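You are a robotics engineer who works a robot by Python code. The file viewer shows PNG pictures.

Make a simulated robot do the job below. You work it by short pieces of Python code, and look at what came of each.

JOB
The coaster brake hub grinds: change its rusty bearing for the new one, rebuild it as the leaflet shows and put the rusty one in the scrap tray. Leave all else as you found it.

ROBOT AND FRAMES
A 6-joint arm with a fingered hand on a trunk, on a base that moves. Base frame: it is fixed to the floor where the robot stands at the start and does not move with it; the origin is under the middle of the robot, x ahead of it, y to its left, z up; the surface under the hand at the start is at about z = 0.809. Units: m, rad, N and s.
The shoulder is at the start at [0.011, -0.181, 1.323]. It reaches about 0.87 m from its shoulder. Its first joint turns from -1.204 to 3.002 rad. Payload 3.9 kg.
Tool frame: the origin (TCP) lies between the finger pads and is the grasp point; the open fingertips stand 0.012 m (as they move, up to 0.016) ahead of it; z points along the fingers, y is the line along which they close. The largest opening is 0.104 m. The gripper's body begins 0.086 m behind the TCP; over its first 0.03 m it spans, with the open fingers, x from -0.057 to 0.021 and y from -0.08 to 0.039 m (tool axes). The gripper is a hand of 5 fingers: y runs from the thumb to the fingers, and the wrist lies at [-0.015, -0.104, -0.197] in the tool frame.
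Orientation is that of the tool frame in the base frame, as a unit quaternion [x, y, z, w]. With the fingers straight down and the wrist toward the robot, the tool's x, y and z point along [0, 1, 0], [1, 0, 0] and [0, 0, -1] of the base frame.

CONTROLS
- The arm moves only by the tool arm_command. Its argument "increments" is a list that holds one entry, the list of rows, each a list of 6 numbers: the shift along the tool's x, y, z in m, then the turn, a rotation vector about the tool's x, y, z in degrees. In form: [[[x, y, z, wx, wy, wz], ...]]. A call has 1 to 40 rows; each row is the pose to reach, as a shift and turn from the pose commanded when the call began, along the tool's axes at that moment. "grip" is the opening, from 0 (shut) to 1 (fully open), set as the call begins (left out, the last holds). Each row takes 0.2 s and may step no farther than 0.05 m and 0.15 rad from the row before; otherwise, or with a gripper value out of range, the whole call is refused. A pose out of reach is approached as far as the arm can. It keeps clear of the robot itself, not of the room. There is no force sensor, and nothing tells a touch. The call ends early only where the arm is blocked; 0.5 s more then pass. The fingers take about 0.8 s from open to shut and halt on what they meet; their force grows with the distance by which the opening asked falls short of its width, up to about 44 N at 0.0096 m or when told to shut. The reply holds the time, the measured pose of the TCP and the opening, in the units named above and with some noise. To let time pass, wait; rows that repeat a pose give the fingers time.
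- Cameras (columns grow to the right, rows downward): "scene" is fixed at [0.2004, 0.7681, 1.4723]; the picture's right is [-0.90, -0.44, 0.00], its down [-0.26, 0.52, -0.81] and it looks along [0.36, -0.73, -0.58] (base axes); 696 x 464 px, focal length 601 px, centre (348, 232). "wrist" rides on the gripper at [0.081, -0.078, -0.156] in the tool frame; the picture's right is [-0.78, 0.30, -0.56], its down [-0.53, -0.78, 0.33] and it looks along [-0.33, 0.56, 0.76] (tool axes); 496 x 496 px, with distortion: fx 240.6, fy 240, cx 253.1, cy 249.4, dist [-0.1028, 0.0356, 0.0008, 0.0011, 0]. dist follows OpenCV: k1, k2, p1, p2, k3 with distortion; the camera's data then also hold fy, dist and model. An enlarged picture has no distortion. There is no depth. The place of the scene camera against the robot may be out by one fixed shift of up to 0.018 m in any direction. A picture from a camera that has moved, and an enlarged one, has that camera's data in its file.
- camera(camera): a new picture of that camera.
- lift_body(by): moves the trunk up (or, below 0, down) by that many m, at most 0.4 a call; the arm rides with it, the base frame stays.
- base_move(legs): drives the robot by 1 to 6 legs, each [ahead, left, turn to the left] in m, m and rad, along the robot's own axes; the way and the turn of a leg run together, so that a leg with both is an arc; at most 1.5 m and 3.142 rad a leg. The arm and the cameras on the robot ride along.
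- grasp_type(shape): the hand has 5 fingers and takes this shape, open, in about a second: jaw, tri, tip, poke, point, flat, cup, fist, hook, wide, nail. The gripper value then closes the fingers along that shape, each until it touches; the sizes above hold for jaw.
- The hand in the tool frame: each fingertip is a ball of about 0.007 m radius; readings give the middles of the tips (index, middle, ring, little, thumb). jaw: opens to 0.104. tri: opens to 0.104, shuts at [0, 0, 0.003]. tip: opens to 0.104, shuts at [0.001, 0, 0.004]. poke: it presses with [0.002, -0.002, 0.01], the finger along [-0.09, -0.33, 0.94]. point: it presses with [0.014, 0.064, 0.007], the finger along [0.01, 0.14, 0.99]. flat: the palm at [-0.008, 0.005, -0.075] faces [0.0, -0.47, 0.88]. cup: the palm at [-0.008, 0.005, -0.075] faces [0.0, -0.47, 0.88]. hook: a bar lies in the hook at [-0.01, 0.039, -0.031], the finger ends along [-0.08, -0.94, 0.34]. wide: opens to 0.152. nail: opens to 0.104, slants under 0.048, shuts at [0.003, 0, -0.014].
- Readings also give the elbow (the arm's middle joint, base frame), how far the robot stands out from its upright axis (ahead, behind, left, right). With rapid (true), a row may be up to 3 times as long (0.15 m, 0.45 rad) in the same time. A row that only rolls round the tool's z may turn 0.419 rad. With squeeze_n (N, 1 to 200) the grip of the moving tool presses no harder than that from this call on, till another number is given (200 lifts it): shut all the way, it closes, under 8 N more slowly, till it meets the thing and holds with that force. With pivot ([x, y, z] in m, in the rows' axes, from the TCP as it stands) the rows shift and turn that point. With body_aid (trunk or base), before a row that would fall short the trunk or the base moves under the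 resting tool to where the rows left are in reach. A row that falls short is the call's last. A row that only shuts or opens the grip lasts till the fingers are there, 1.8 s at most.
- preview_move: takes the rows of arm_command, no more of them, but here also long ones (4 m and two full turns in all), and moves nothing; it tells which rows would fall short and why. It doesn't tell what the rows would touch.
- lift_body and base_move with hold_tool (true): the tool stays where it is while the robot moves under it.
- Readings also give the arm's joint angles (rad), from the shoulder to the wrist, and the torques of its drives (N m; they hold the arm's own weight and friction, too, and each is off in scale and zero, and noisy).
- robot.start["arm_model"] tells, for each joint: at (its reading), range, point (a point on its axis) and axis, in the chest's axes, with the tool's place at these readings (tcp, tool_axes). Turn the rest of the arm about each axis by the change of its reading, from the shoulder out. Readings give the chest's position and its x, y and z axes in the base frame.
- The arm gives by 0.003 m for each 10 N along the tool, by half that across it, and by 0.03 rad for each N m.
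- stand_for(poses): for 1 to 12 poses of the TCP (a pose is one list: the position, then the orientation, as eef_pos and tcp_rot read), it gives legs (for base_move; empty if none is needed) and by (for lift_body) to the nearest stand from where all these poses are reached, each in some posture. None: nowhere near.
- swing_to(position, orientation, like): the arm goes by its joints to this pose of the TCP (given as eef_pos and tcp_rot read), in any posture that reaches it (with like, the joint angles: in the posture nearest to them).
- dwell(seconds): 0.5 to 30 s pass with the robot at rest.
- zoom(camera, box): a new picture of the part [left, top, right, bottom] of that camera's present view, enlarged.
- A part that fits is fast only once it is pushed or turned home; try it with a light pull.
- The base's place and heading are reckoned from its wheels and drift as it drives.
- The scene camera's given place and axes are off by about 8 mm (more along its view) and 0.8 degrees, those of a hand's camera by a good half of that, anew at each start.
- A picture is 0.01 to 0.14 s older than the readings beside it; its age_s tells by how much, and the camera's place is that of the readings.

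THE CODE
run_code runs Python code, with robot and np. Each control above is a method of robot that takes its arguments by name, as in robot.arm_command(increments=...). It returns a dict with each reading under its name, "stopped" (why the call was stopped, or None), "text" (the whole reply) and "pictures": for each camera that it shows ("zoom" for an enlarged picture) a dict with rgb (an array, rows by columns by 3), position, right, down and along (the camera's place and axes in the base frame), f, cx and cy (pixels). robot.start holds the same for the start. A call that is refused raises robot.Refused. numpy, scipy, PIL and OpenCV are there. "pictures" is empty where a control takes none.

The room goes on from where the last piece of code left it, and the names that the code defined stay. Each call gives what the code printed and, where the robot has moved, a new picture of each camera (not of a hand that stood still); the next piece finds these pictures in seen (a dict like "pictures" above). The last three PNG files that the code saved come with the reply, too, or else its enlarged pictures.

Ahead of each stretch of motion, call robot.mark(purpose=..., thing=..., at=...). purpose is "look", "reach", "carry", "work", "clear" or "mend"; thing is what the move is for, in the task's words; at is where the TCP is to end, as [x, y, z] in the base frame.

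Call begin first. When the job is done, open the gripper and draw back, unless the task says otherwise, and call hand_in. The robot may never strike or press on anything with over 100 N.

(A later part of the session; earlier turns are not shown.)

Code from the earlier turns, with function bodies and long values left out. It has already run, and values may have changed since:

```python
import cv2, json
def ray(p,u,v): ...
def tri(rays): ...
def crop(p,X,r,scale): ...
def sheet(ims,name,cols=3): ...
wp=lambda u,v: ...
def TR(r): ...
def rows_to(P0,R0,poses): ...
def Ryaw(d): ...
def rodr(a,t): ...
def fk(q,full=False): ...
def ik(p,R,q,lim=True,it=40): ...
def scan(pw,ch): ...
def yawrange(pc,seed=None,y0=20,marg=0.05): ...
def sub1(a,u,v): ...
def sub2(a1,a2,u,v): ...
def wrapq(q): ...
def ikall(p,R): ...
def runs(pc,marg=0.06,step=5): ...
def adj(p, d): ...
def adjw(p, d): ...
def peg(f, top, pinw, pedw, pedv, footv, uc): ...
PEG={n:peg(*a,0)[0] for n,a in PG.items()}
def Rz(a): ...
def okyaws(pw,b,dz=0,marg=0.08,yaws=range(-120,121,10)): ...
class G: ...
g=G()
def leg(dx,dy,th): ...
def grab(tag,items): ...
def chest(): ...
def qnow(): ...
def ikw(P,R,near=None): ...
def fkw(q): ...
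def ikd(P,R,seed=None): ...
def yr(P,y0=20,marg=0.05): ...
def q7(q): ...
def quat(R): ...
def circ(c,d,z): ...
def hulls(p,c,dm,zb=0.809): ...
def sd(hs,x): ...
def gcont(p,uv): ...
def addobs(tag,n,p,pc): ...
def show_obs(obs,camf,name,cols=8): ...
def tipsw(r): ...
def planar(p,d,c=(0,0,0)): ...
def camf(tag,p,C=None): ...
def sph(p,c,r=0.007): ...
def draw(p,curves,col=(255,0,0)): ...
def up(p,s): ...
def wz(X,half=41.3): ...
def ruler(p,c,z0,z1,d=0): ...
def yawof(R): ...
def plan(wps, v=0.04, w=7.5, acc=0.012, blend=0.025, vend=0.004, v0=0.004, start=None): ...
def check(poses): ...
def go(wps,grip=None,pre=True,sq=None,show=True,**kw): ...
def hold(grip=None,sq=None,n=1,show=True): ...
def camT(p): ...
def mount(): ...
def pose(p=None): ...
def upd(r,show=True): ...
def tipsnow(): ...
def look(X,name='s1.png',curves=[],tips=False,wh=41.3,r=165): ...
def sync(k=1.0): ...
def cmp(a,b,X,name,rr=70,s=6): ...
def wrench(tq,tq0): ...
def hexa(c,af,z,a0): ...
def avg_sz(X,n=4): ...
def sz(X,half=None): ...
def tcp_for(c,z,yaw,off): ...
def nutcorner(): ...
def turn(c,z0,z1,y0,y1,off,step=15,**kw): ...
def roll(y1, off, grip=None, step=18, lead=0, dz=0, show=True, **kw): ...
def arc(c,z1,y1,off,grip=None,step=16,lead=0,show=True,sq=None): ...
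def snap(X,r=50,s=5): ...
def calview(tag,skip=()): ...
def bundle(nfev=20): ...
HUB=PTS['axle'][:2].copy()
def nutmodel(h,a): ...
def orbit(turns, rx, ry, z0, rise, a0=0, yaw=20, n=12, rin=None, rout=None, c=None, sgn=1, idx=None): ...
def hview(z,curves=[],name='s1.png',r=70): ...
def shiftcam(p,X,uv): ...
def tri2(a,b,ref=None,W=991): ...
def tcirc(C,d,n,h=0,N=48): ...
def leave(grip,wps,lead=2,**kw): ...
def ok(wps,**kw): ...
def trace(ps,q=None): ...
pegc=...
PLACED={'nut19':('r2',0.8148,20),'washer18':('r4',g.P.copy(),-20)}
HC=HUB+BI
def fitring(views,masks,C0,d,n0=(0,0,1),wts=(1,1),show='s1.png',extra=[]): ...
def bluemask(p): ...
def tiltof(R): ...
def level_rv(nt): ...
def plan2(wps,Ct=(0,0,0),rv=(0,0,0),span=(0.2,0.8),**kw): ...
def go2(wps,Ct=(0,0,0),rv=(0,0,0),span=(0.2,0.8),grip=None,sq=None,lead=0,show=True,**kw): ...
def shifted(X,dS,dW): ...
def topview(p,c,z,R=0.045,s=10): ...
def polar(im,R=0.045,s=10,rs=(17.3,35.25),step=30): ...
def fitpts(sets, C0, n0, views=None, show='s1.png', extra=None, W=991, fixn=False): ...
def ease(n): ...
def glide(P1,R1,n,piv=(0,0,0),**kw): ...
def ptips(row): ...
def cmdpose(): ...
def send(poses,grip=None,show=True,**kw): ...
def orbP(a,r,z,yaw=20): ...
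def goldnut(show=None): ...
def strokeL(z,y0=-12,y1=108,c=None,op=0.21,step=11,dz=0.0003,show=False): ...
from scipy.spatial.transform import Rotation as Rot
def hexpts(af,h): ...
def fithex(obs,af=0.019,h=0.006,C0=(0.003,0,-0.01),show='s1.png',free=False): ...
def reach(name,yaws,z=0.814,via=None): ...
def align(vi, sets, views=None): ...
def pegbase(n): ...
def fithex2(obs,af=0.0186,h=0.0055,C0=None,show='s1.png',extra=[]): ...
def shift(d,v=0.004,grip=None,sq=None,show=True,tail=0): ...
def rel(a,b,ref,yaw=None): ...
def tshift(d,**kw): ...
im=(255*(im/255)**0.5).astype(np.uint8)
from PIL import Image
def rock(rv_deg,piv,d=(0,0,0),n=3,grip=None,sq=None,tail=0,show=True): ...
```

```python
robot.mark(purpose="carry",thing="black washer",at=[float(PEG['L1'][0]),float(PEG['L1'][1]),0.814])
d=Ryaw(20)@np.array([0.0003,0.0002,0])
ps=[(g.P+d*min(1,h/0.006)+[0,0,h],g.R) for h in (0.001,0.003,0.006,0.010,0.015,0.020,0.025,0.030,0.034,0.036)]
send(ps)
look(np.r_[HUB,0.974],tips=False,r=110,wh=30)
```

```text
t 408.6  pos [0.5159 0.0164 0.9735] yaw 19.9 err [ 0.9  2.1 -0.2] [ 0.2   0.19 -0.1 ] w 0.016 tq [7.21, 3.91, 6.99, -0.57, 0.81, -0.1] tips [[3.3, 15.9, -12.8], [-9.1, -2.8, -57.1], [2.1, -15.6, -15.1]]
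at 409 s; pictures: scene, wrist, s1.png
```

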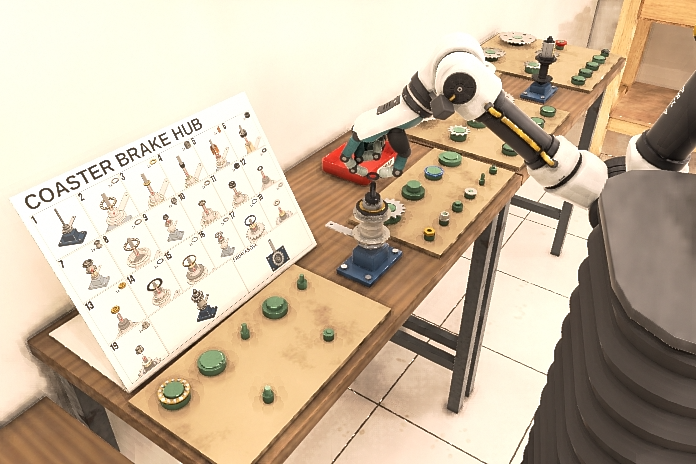

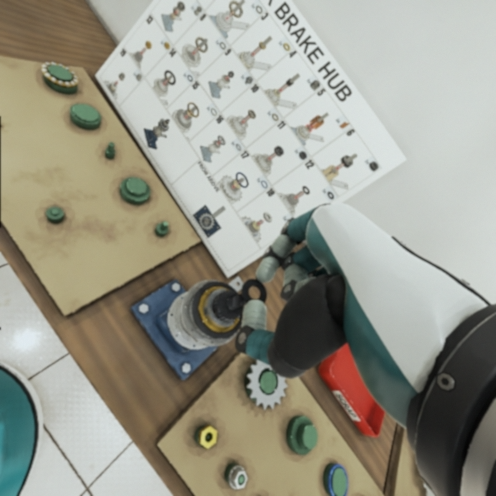

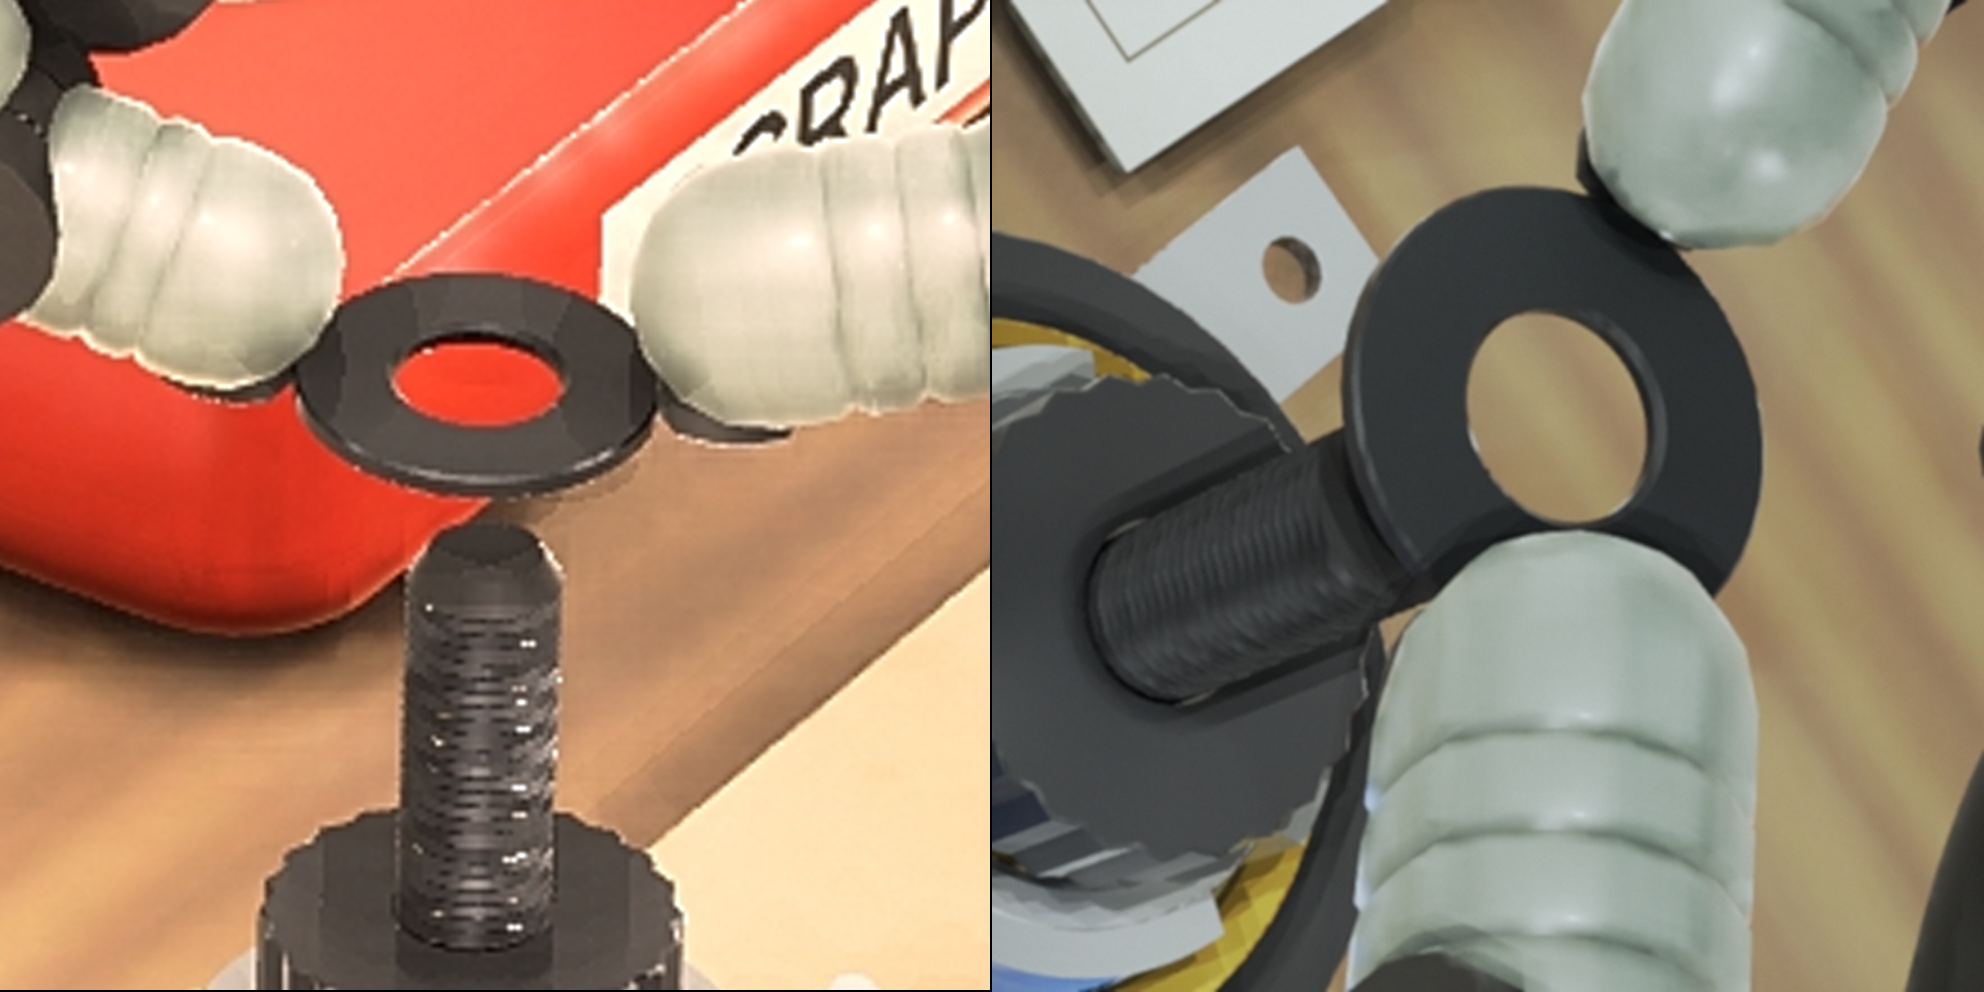

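```python
def handpts():
    o=[]
    for x in(-0.057,-0.018,0.021):
        for y in(-0.08,-0.02,0.039):
            for z in(-0.086,-0.116):o.append((x,y,z,0.0))
    for x in(-0.058,0.024):
        for y in(-0.068,0.06):
            for z in(-0.03,-0.06):o.append((x if y>0 else x*0.3,y,z,0.0))
    u=np.array([0,-0.47,-0.88])
    for s,r in((-0.06,0.04),(-0.03,0.04),(0,0.042),(0.04,0.05),(0.08,0.06)):o.append((*(np.array([-0.015,-0.104,-0.197])+u*s),r))
    o.append((0.081,-0.078,-0.156,0.03))
    return np.array(o)
HP=handpts()
def hubclear(ps):
    m=9
    for P,R in ps:
        X=P+HP[:,:3]@R.T;rr=np.linalg.norm(X[:,:2]-HUB,axis=1)
        for R_,zt in((0.034,0.925),(0.018,0.945),(0.005,0.970)):
            d=np.hypot(np.maximum(rr-R_,0),np.maximum(X[:,2]-zt,0))-HP[:,3];m=min(m,d.min())
    return round(m*1e3)
for nm,ys in(('L1',(-20,-10,0,10,20,30,50,70,90,100)),('L2',(10,20,30,40,50,60,70,90)),('L3',(50,60,70,80,90))):
    p=PEG[nm]
    for y in ys:
        ps=plan([(0.56,0.09,0.985,(y+20)/2),(p[0],p[1],0.90,y),(p[0],p[1],0.814,y)],v=0.05,w=10)
        c=check(ps);print(nm,y,hubclear(ps[-4:]),'ok' if not c else str(c)[:70])
```

```text
L1 -20 44 row 4, 5, 6, 7, 8, 9, 10 (row 4: the arm would meet the robot's body; 
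L1 -10 43 row 4, 5, 6, 7, 8, 9 (row 4: the arm would meet the robot's body; shor
L1 0 27 row 4, 5, 6, 7, 8, 9 (row 4: the arm would meet the robot's body; shor
L1 10 13 row 5, 6, 7, 8, 9 (row 5: the arm would meet the robot's body; short b
L1 20 6 ok
L1 30 7 ok
L1 50 2 ok
L1 70 11 ok
L1 90 3 ok
L1 100 -8 ok
L2 10 83 row 4, 5, 6, 7, 8, 9, 10 (row 4: the arm would meet the robot's body; 
L2 20 75 row 5, 6, 7, 8, 9, 10 (row 5: the arm would meet the robot's body; sho
L2 30 69 row 5, 6, 7, 8, 9, 10 (row 5: the arm would meet the robot's body; sho
L2 40 62 row 6, 7, 8, 9, 10 (row 6: the arm would meet the robot's body; short 
L2 50 59 ok
L2 60 57 ok
L2 70 60 ok
L2 90 57 ok
L3 50 114 row 7, 8, 9, 10, 11, 12 (row 7: the arm would meet the robot's body; s
L3 60 108 row 8, 9, 10 (row 8: the arm would meet the robot's body; short by 0.0
L3 70 108 ok
L3 80 115 ok
L3 90 121 row 11, 12, 13 (row 11: the arm is stretched; short by 0.003 m and 0.0
at 409 s; pictures: scene, wrist
```

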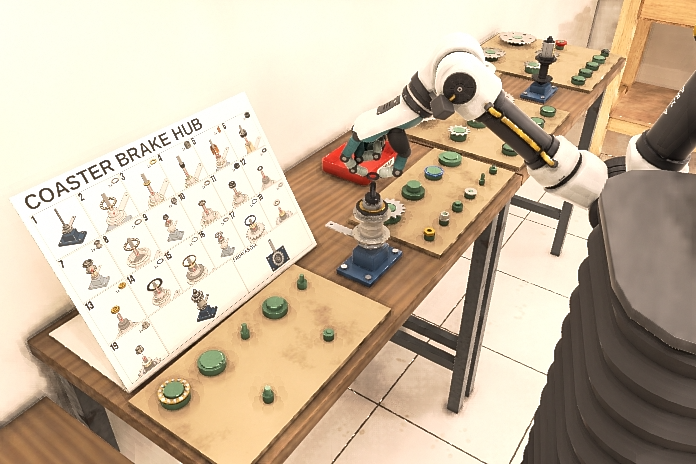

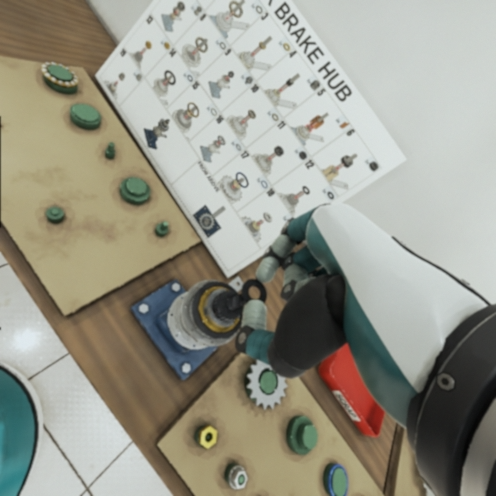

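```python
S=camf('S',seen['scene']);W=camf('w',seen['wrist'])
def onz(p,uv,z):
    o,d=ray(p,*uv);return o+d*(z-o[2])/d[2]
br,e1=tri([ray(S,317,245),ray(W,231,277)]);tr,e2=tri([ray(S,246,92),ray(W,405,160)]);bl,e3=tri([ray(S,128,392),ray(W,95,73)])
print(br,e1,tr,e2,bl,e3, onz(S,(128,392),br[2]))
```

```text
[0.6257 0.013  0.8024] [0.0025207300371173145, 0.0025207300371169927] [ 0.7673 -0.0076  1.0637] [0.0017604087322898104, 0.0017604087322896796] [0.6903 0.4327 0.8059] [0.0006810295581838275, 0.0006810295581838362] [0.6921 0.4311 0.8024]
at 409 s; pictures: none, as the robot has not moved
```

```python
LN=np.cross(bl-br,tr-br);LN/=np.linalg.norm(LN);LN=LN if LN[0]<0 else -LN;LB=br.copy()
def leafclear(ps):
    return round(min(((P+HP[:,:3]@R.T-LB)@LN-HP[:,3]).min() for P,R in ps)*1e3)
pg=PEG['L3'];Cw=np.array([0.0022,0.0001,-0.0064])
robot.mark(purpose="carry",thing="black washer",at=[float(pg[0]),float(pg[1]),0.814])
rv0=tiltof(g.R);print(np.degrees(rv0))
wps=[(0.545,0.10,0.99,45),(pg[0]-0.004,pg[1]-0.005,0.90,68),(pg[0],pg[1],0.8405,68,0.02)]
ps=plan2(wps,Cw,rv0,v=0.04);ps2=plan2(wps+[(pg[0],pg[1],0.820,68)],Cw,rv0,v=0.04)
print(len(ps),check(ps2),hubclear(ps[3:]),leafclear(ps2))
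if not check(ps2) and leafclear(ps2)>5:
    go2(wps,Cw,rv0,v=0.04)
    look(np.r_[pg[:2],0.834],curves=pegc('L3'),r=130,wh=30)
```

```text
[-3. -0.  0.]
14 None 40 11
t 411.9  pos [0.6046 0.2731 0.8319] yaw 67.9 err [-0.8  0.5 -2.2] [ 0.17  0.28 -0.13] w 0.0156 tq [12.13, -4.6, 7.79, -0.04, 0.47, -0.07] tips [[2.8, 14.8, -13.8], [-9.1, -2.8, -57.1], [3.1, -16.6, -13.9]]
at 412 s; pictures: scene, wrist, s1.png
```

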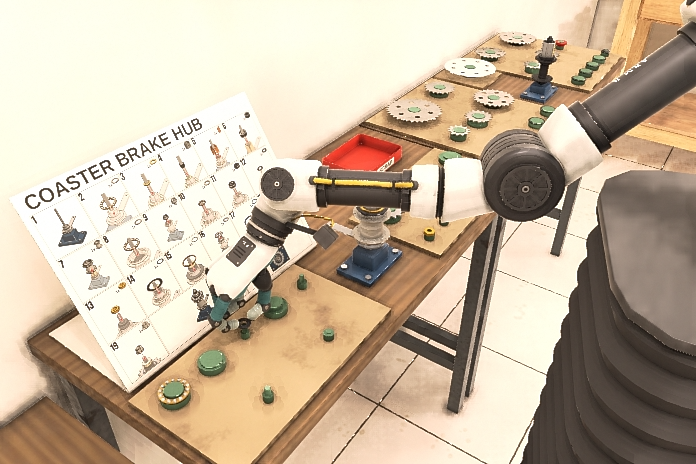

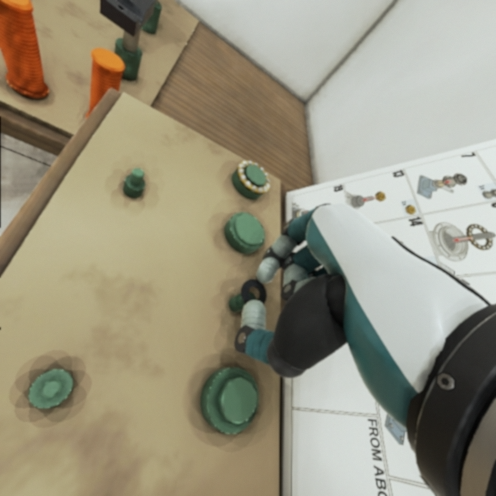

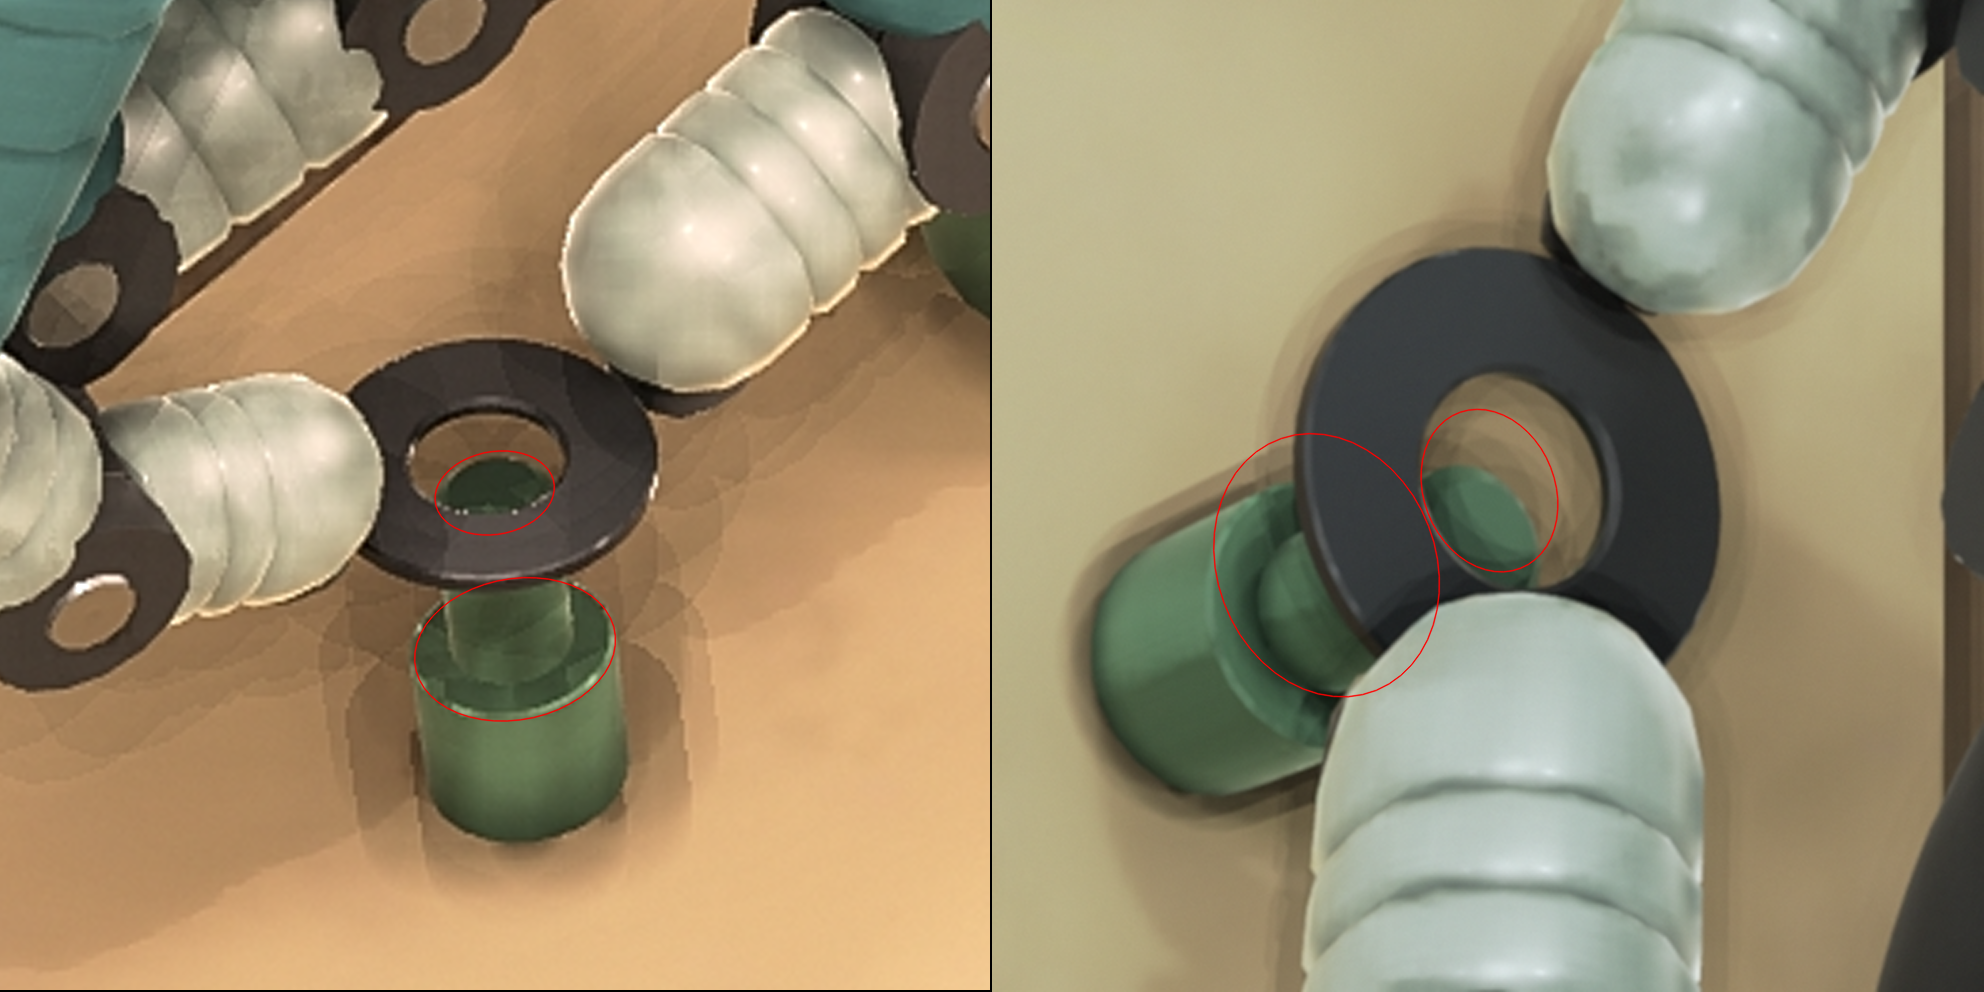

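```python
align(0,[(pegc('L3')[1],[(413,650),(450,708),(500,717),(570,695),(614,640)])])
align(1,[(pegc('L3')[1],[(1212,600),(1222,655),(1260,712),(1310,742),(1240,510),(1290,484)]),(pegbase('L3'),[(1093,650),(1125,745),(1200,793),(1120,575)])])
X,res,_,_=tri2((487,456),(1520,480));Xp,res2,_,_=tri2((499,497),(1474,541));print((X-pg)*1e3,res,(Xp-pg)*1e3,res2)
sheet([draw(v,pegc('L3')+[pegbase('L3'),circ(X[:2],0.0105,X[2]),circ(X[:2],0.022,X[2])],(0,255,255)) for v in g.views],'s1.png')
```

```text
view 0 shift px [-2.5 -4.3] rms 1.4
view 1 shift px [-5.3 49.2] rms 2.6
[-1.0984  1.4524  4.6883] [0.03 0.03] [-0.3633  0.012  -0.546 ] [0.14 0.14]
at 412 s; pictures: s1.png
```

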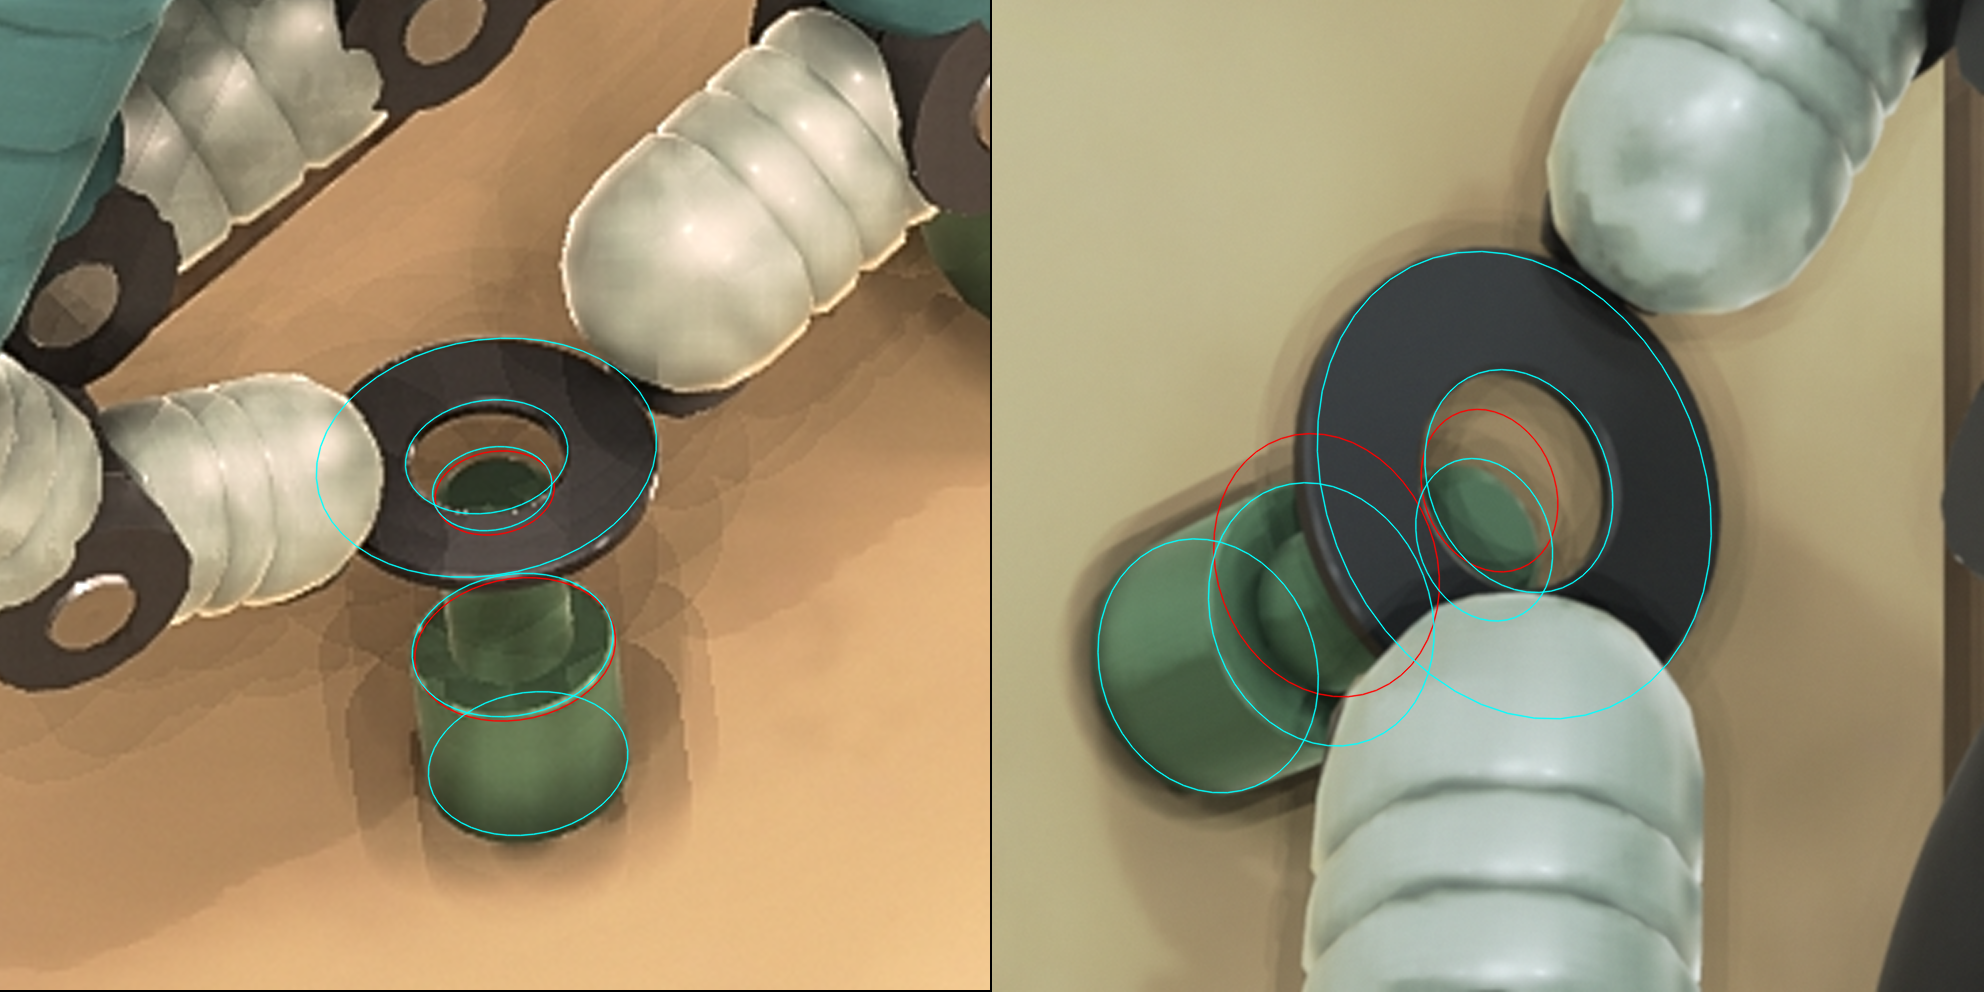

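```python
d=np.array([0.0010,-0.0014,0])
send([(g.P+d*0.7+[0,0,-0.0008],g.R),(g.P+d+[0,0,-0.002],g.R),(g.P+d+[0,0,-0.0033],g.R)])
look(np.r_[pg[:2],0.834],r=130,wh=30)
```

```text
t 413.2  pos [0.6055 0.2723 0.8328] yaw 67.8 err [-0.9  1.   2. ] [ 0.13  0.22 -0.15] w 0.0156 tq [12.44, -3.03, 7.29, 0.08, 0.52, -0.02] tips [[2.8, 14.8, -13.8], [-9.1, -2.8, -57.1], [3.1, -16.6, -13.9]]
at 413 s; pictures: scene, wrist, s1.png
```

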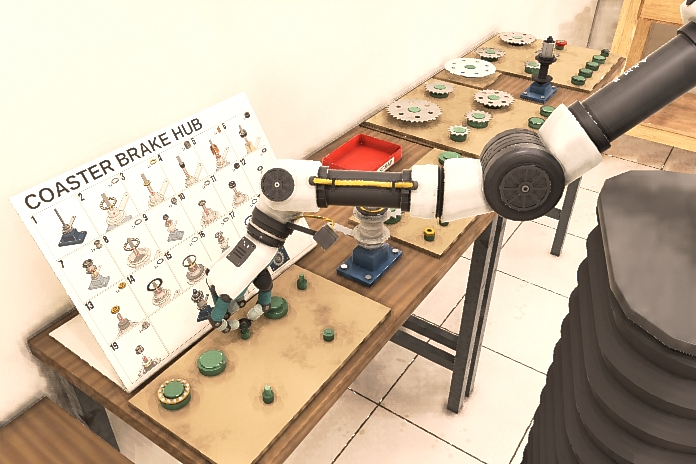

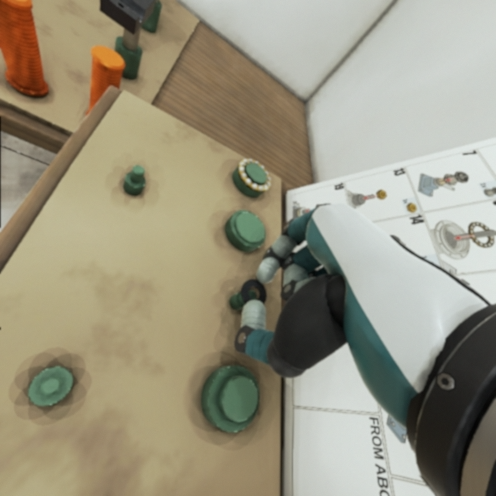

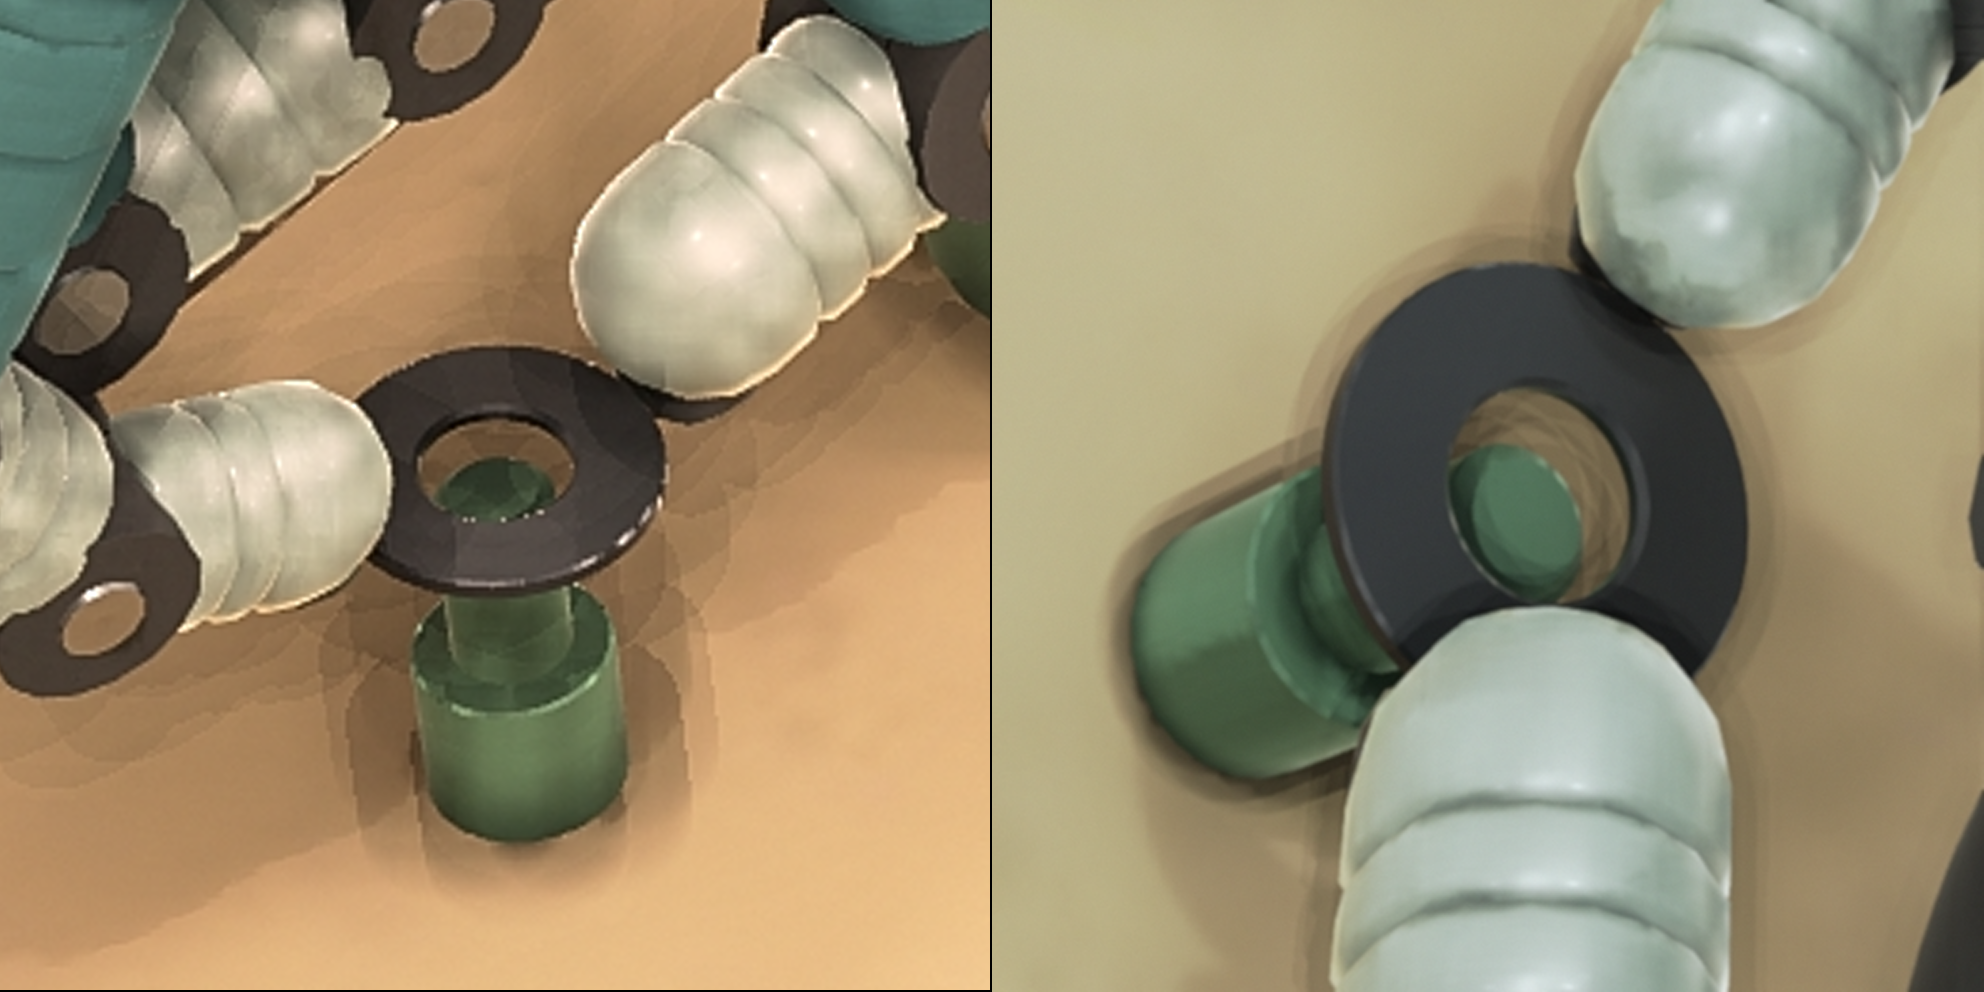

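```python
def reloff(a,b,a0,b0,X0):
    S,_=shiftcam(g.views[0],np.array(X0),a0);w,_=shiftcam(g.views[1],np.array(X0),(b0[0]-991,b0[1]))
    X,res=tri([ray(S,*a),ray(w,b[0]-991,b[1])]);print('offset mm',((X-X0)*1e3).round(1),'res',round(res[0]*1e3,2));return X-X0
d=reloff((496,464),(1548,496),(498,494),(1517,519),pg)
```

```text
offset mm [-0.4  0.3  3.1] res 0.01
at 413 s; pictures: none, as the robot has not moved
```

```python
shift([0.0003,-0.0003,-0.0155],0.003)
look(np.r_[pg[:2],0.826],name='s2.png',r=130,wh=30)
PLACED['washer12']=('L3',g.P.copy(),68,g.R.copy())
robot.mark(purpose="clear",thing="black washer",at=[float(pg[0]),float(pg[1]),0.87])
hold(0.21)
look(np.r_[pg[:2],0.826],name='s1.png',r=130,wh=30)
```

```text
t 414.7  pos [0.6057 0.2723 0.8163] yaw 67.7 err [-0.9  1.4  1. ] [ 0.18  0.23 -0.24] w 0.0156 tq [11.39, -3.49, 6.5, -0.15, -0.29, -0.03] tips [[2.8, 14.8, -13.8], [-9.1, -2.8, -57.1], [1.9, -15.6, -14.7]]
t 415.8  pos [0.6049 0.2714 0.8156] yaw 68.0 err [-1.8  0.5  0.3] [ 0.17  0.21 -0.02] w 0.022 tq [13.16, -4.64, 7.23, 0.0, 0.47, -0.05] tips [[3.4, 19.3, -13.3], [-8.7, -4.0, -48.4], [1.6, -19.1, -14.8]]
at 416 s; pictures: scene, wrist, s2.png, s1.png
```

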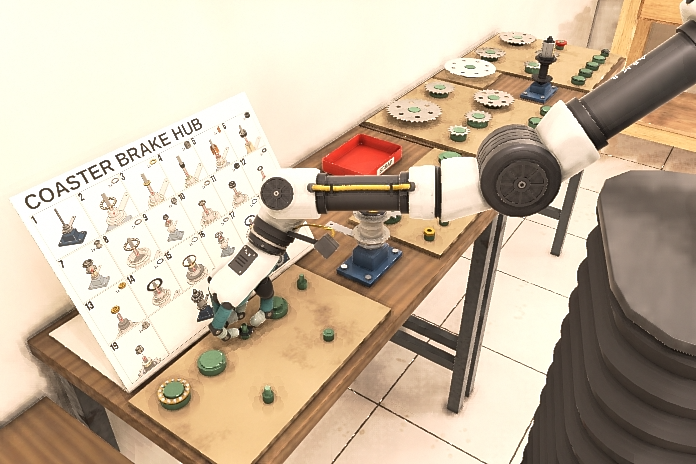

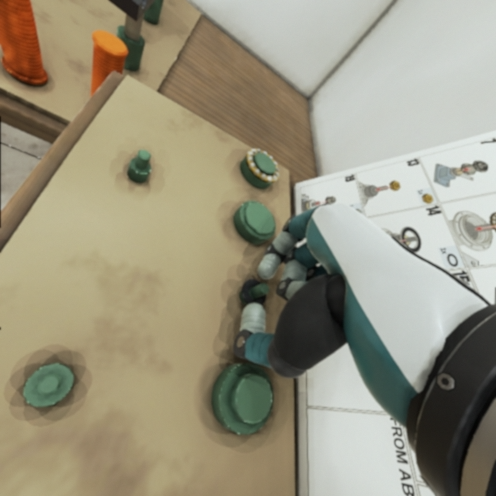

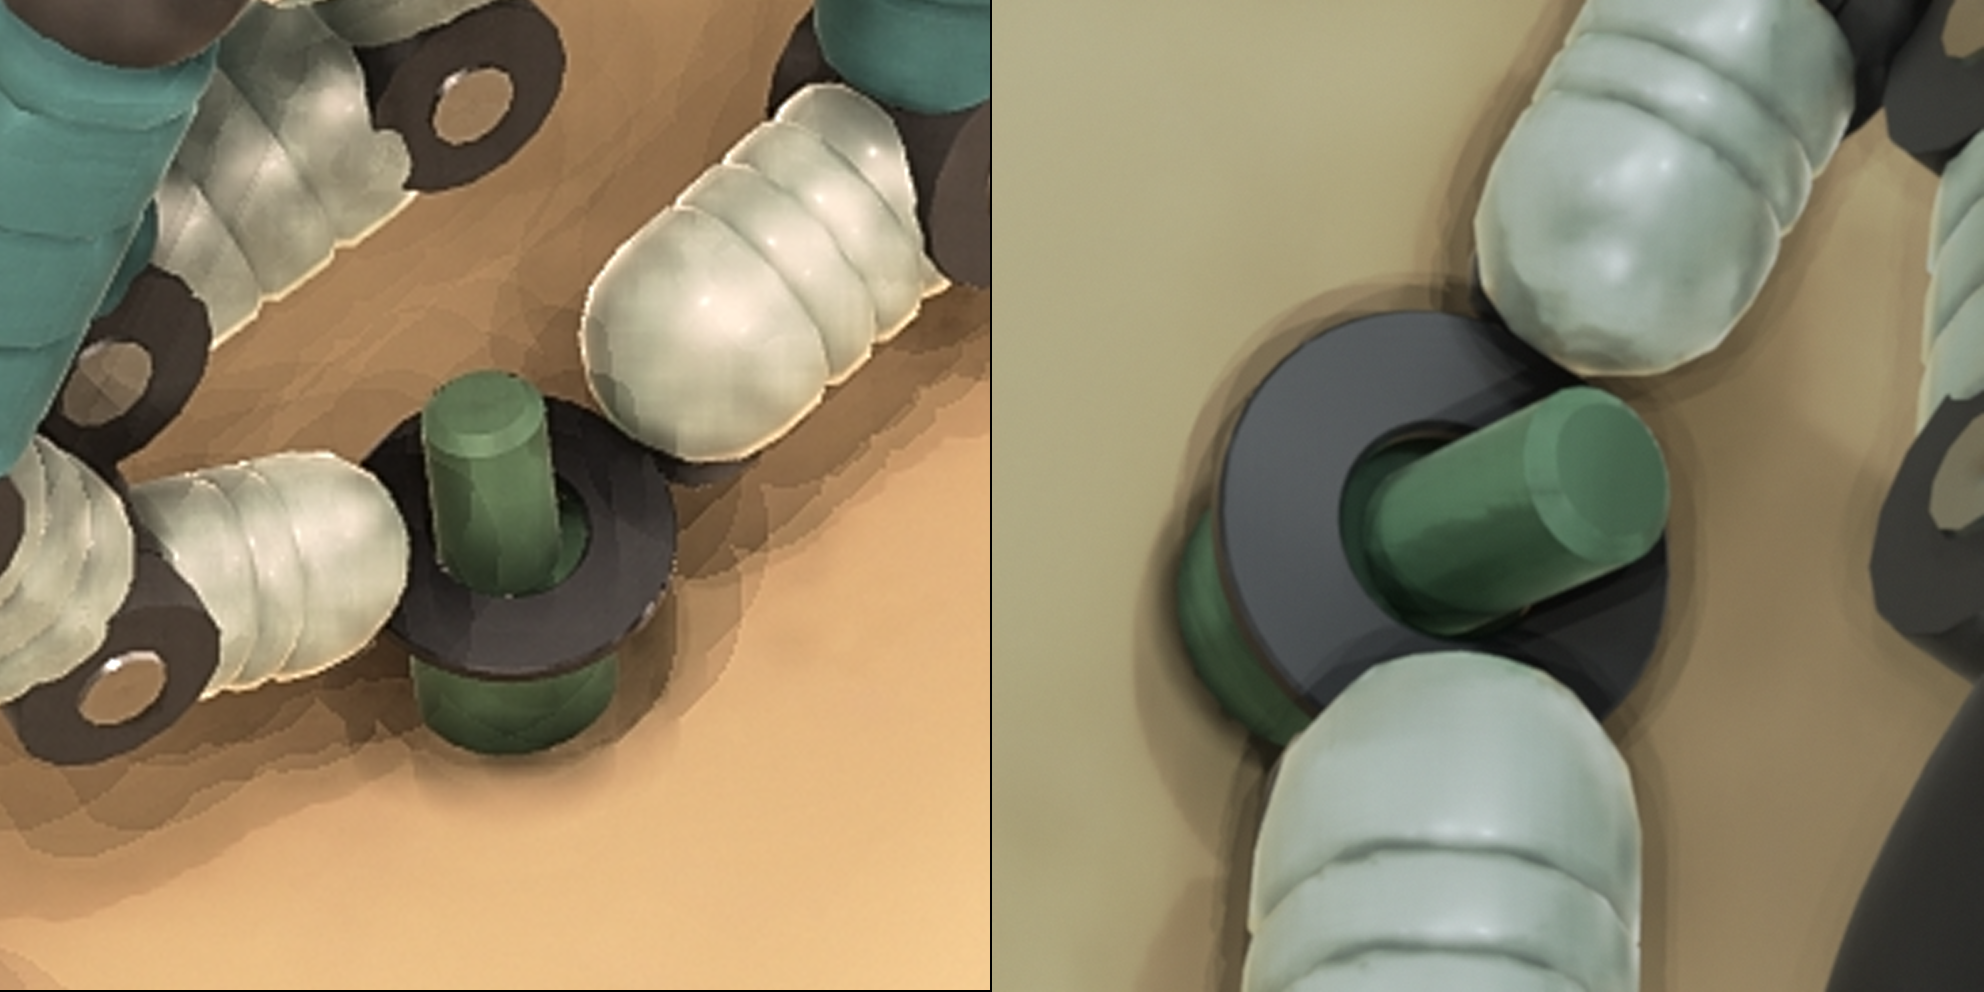

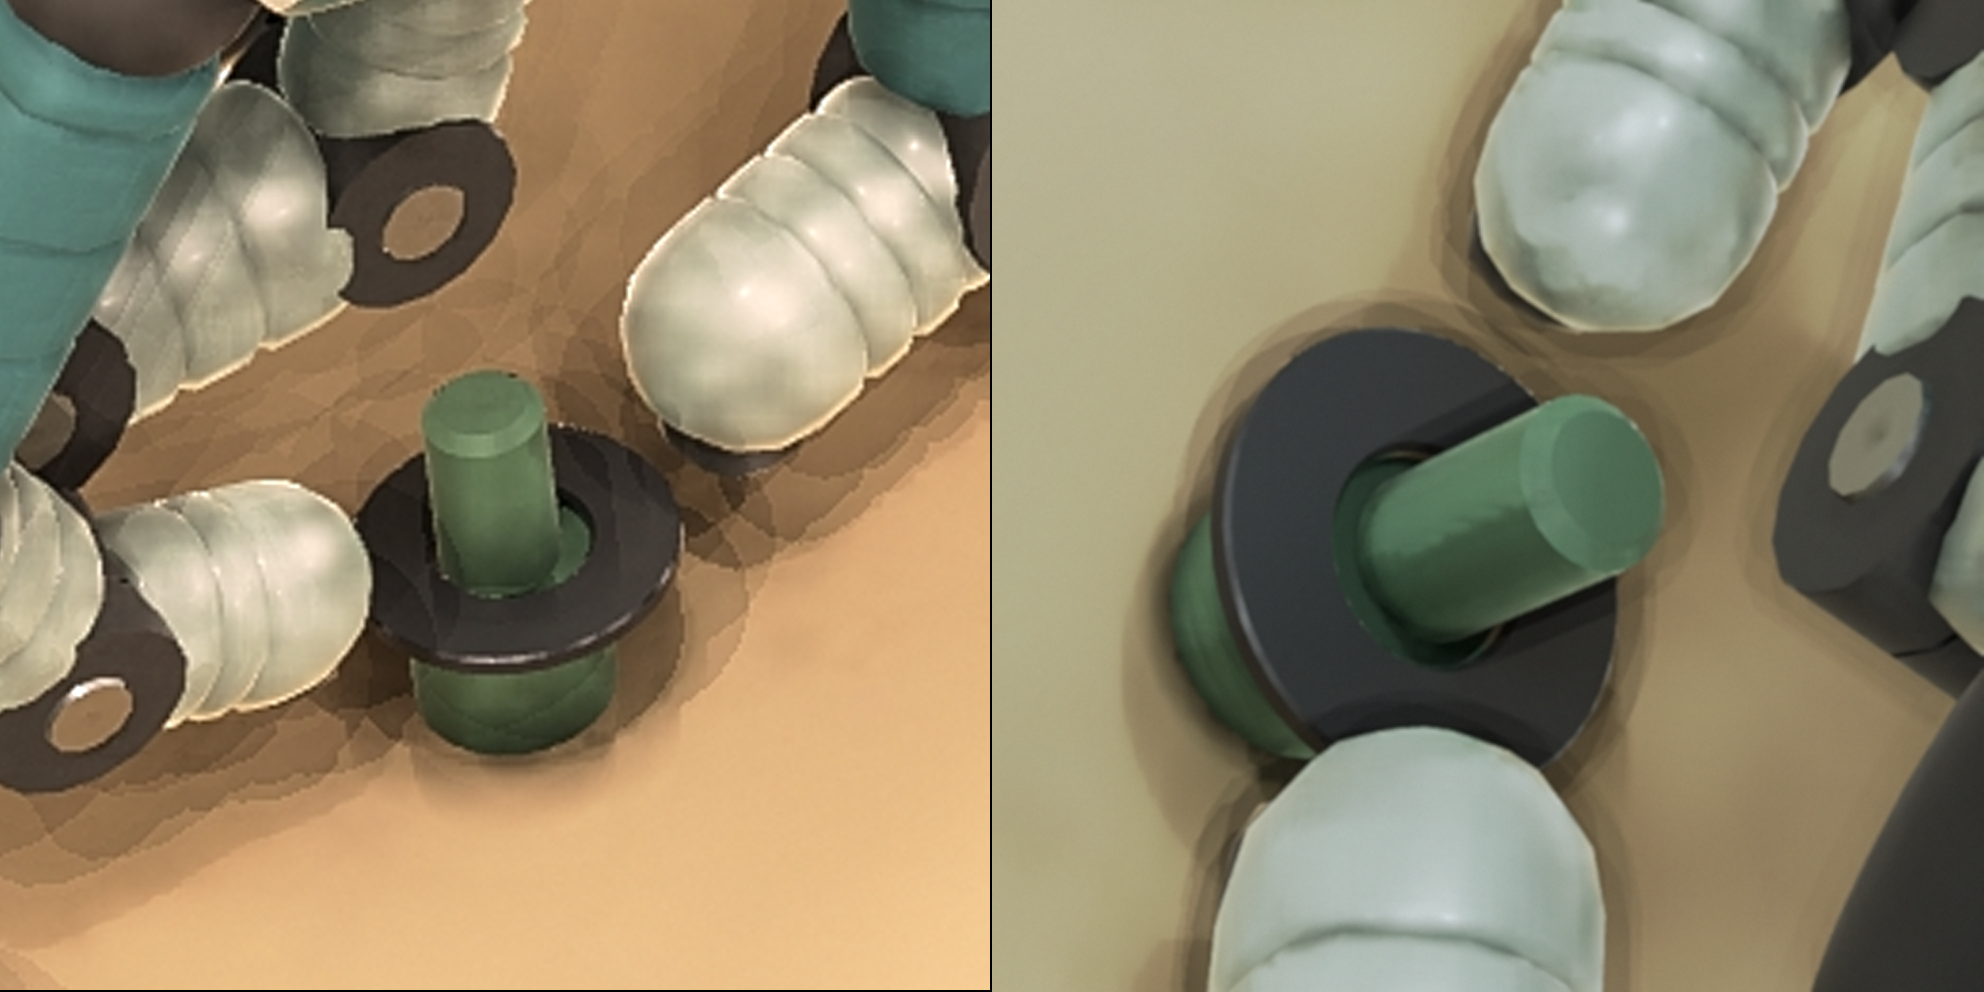

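```python
TOFF=np.array([0.0,0.001])
Pc=tcp_for(HC,0.9455,-12,TOFF)
robot.mark(purpose="reach",thing="cone",at=[float(x) for x in Pc])
wps=[(g.P[0]-0.002,g.P[1]-0.002,0.90,68),(0.55,0.10,0.995,42),(Pc[0],Pc[1],0.990,-12)]
ps=plan2(wps,(0,0,0),(0,0,0),(0.2,0.6),v=0.045,w=9);print(len(ps),check(ps),hubclear(ps))
go2(wps,(0,0,0),(0,0,0),(0.2,0.6),v=0.045,w=9)
upd(robot.grasp_type(shape='tri'))
go([(*Pc,-12,0.012)],grip=0.36)
print(np.round(np.array(g.r['fingertips'] if 'fingertips' in g.r else 0),4))
look(np.r_[HUB,0.944],tips=True,r=150,wh=38)
```

```text
16 None 56
t 419.7  pos [0.5089 0.0155 0.9926] yaw -11.7 err [-2.8 -0.6  2.6] [ 0.19 -0.05  0.33] w 0.021 tq [7.34, -0.64, 6.18, -0.67, 0.85, -0.15] tips [[3.1, 17.9, -13.1], [-9.1, -4.3, -46.4], [1.6, -19.1, -14.8]]
t 420.6  pos [0.5123 0.0166 0.9914] yaw -12.1 err [0.6 0.5 1.4] [ 0.2  -0.05 -0.09] w 0.0944 tq [7.53, -0.78, 6.37, -0.73, 0.91, -0.07] tips [[7.9, 55.9, 4.3], [-8.9, 56.1, 4.2], [1.1, -58.5, 1.9]]
t 422.9  pos [0.5103 0.0142 0.9451] yaw -12.1 err [-1.4 -1.9 -0.4] [ 0.19 -0.05 -0.11] w 0.0416 tq [6.47, 0.79, 6.65, -0.75, 0.93, -0.04] tips [[7.6, 26.9, 4.1], [-9.2, 27.4, 4.1], [-0.1, -27.4, 2.9]]
[[ 0.0076  0.0269  0.0041]
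 [-0.0092  0.0274  0.0041]
 [-0.0244 -0.0071 -0.0562]
 [-0.0366 -0.0079 -0.0619]
 [-0.0001 -0.0274  0.0029]]
at 423 s; pictures: scene, wrist, s1.png
```

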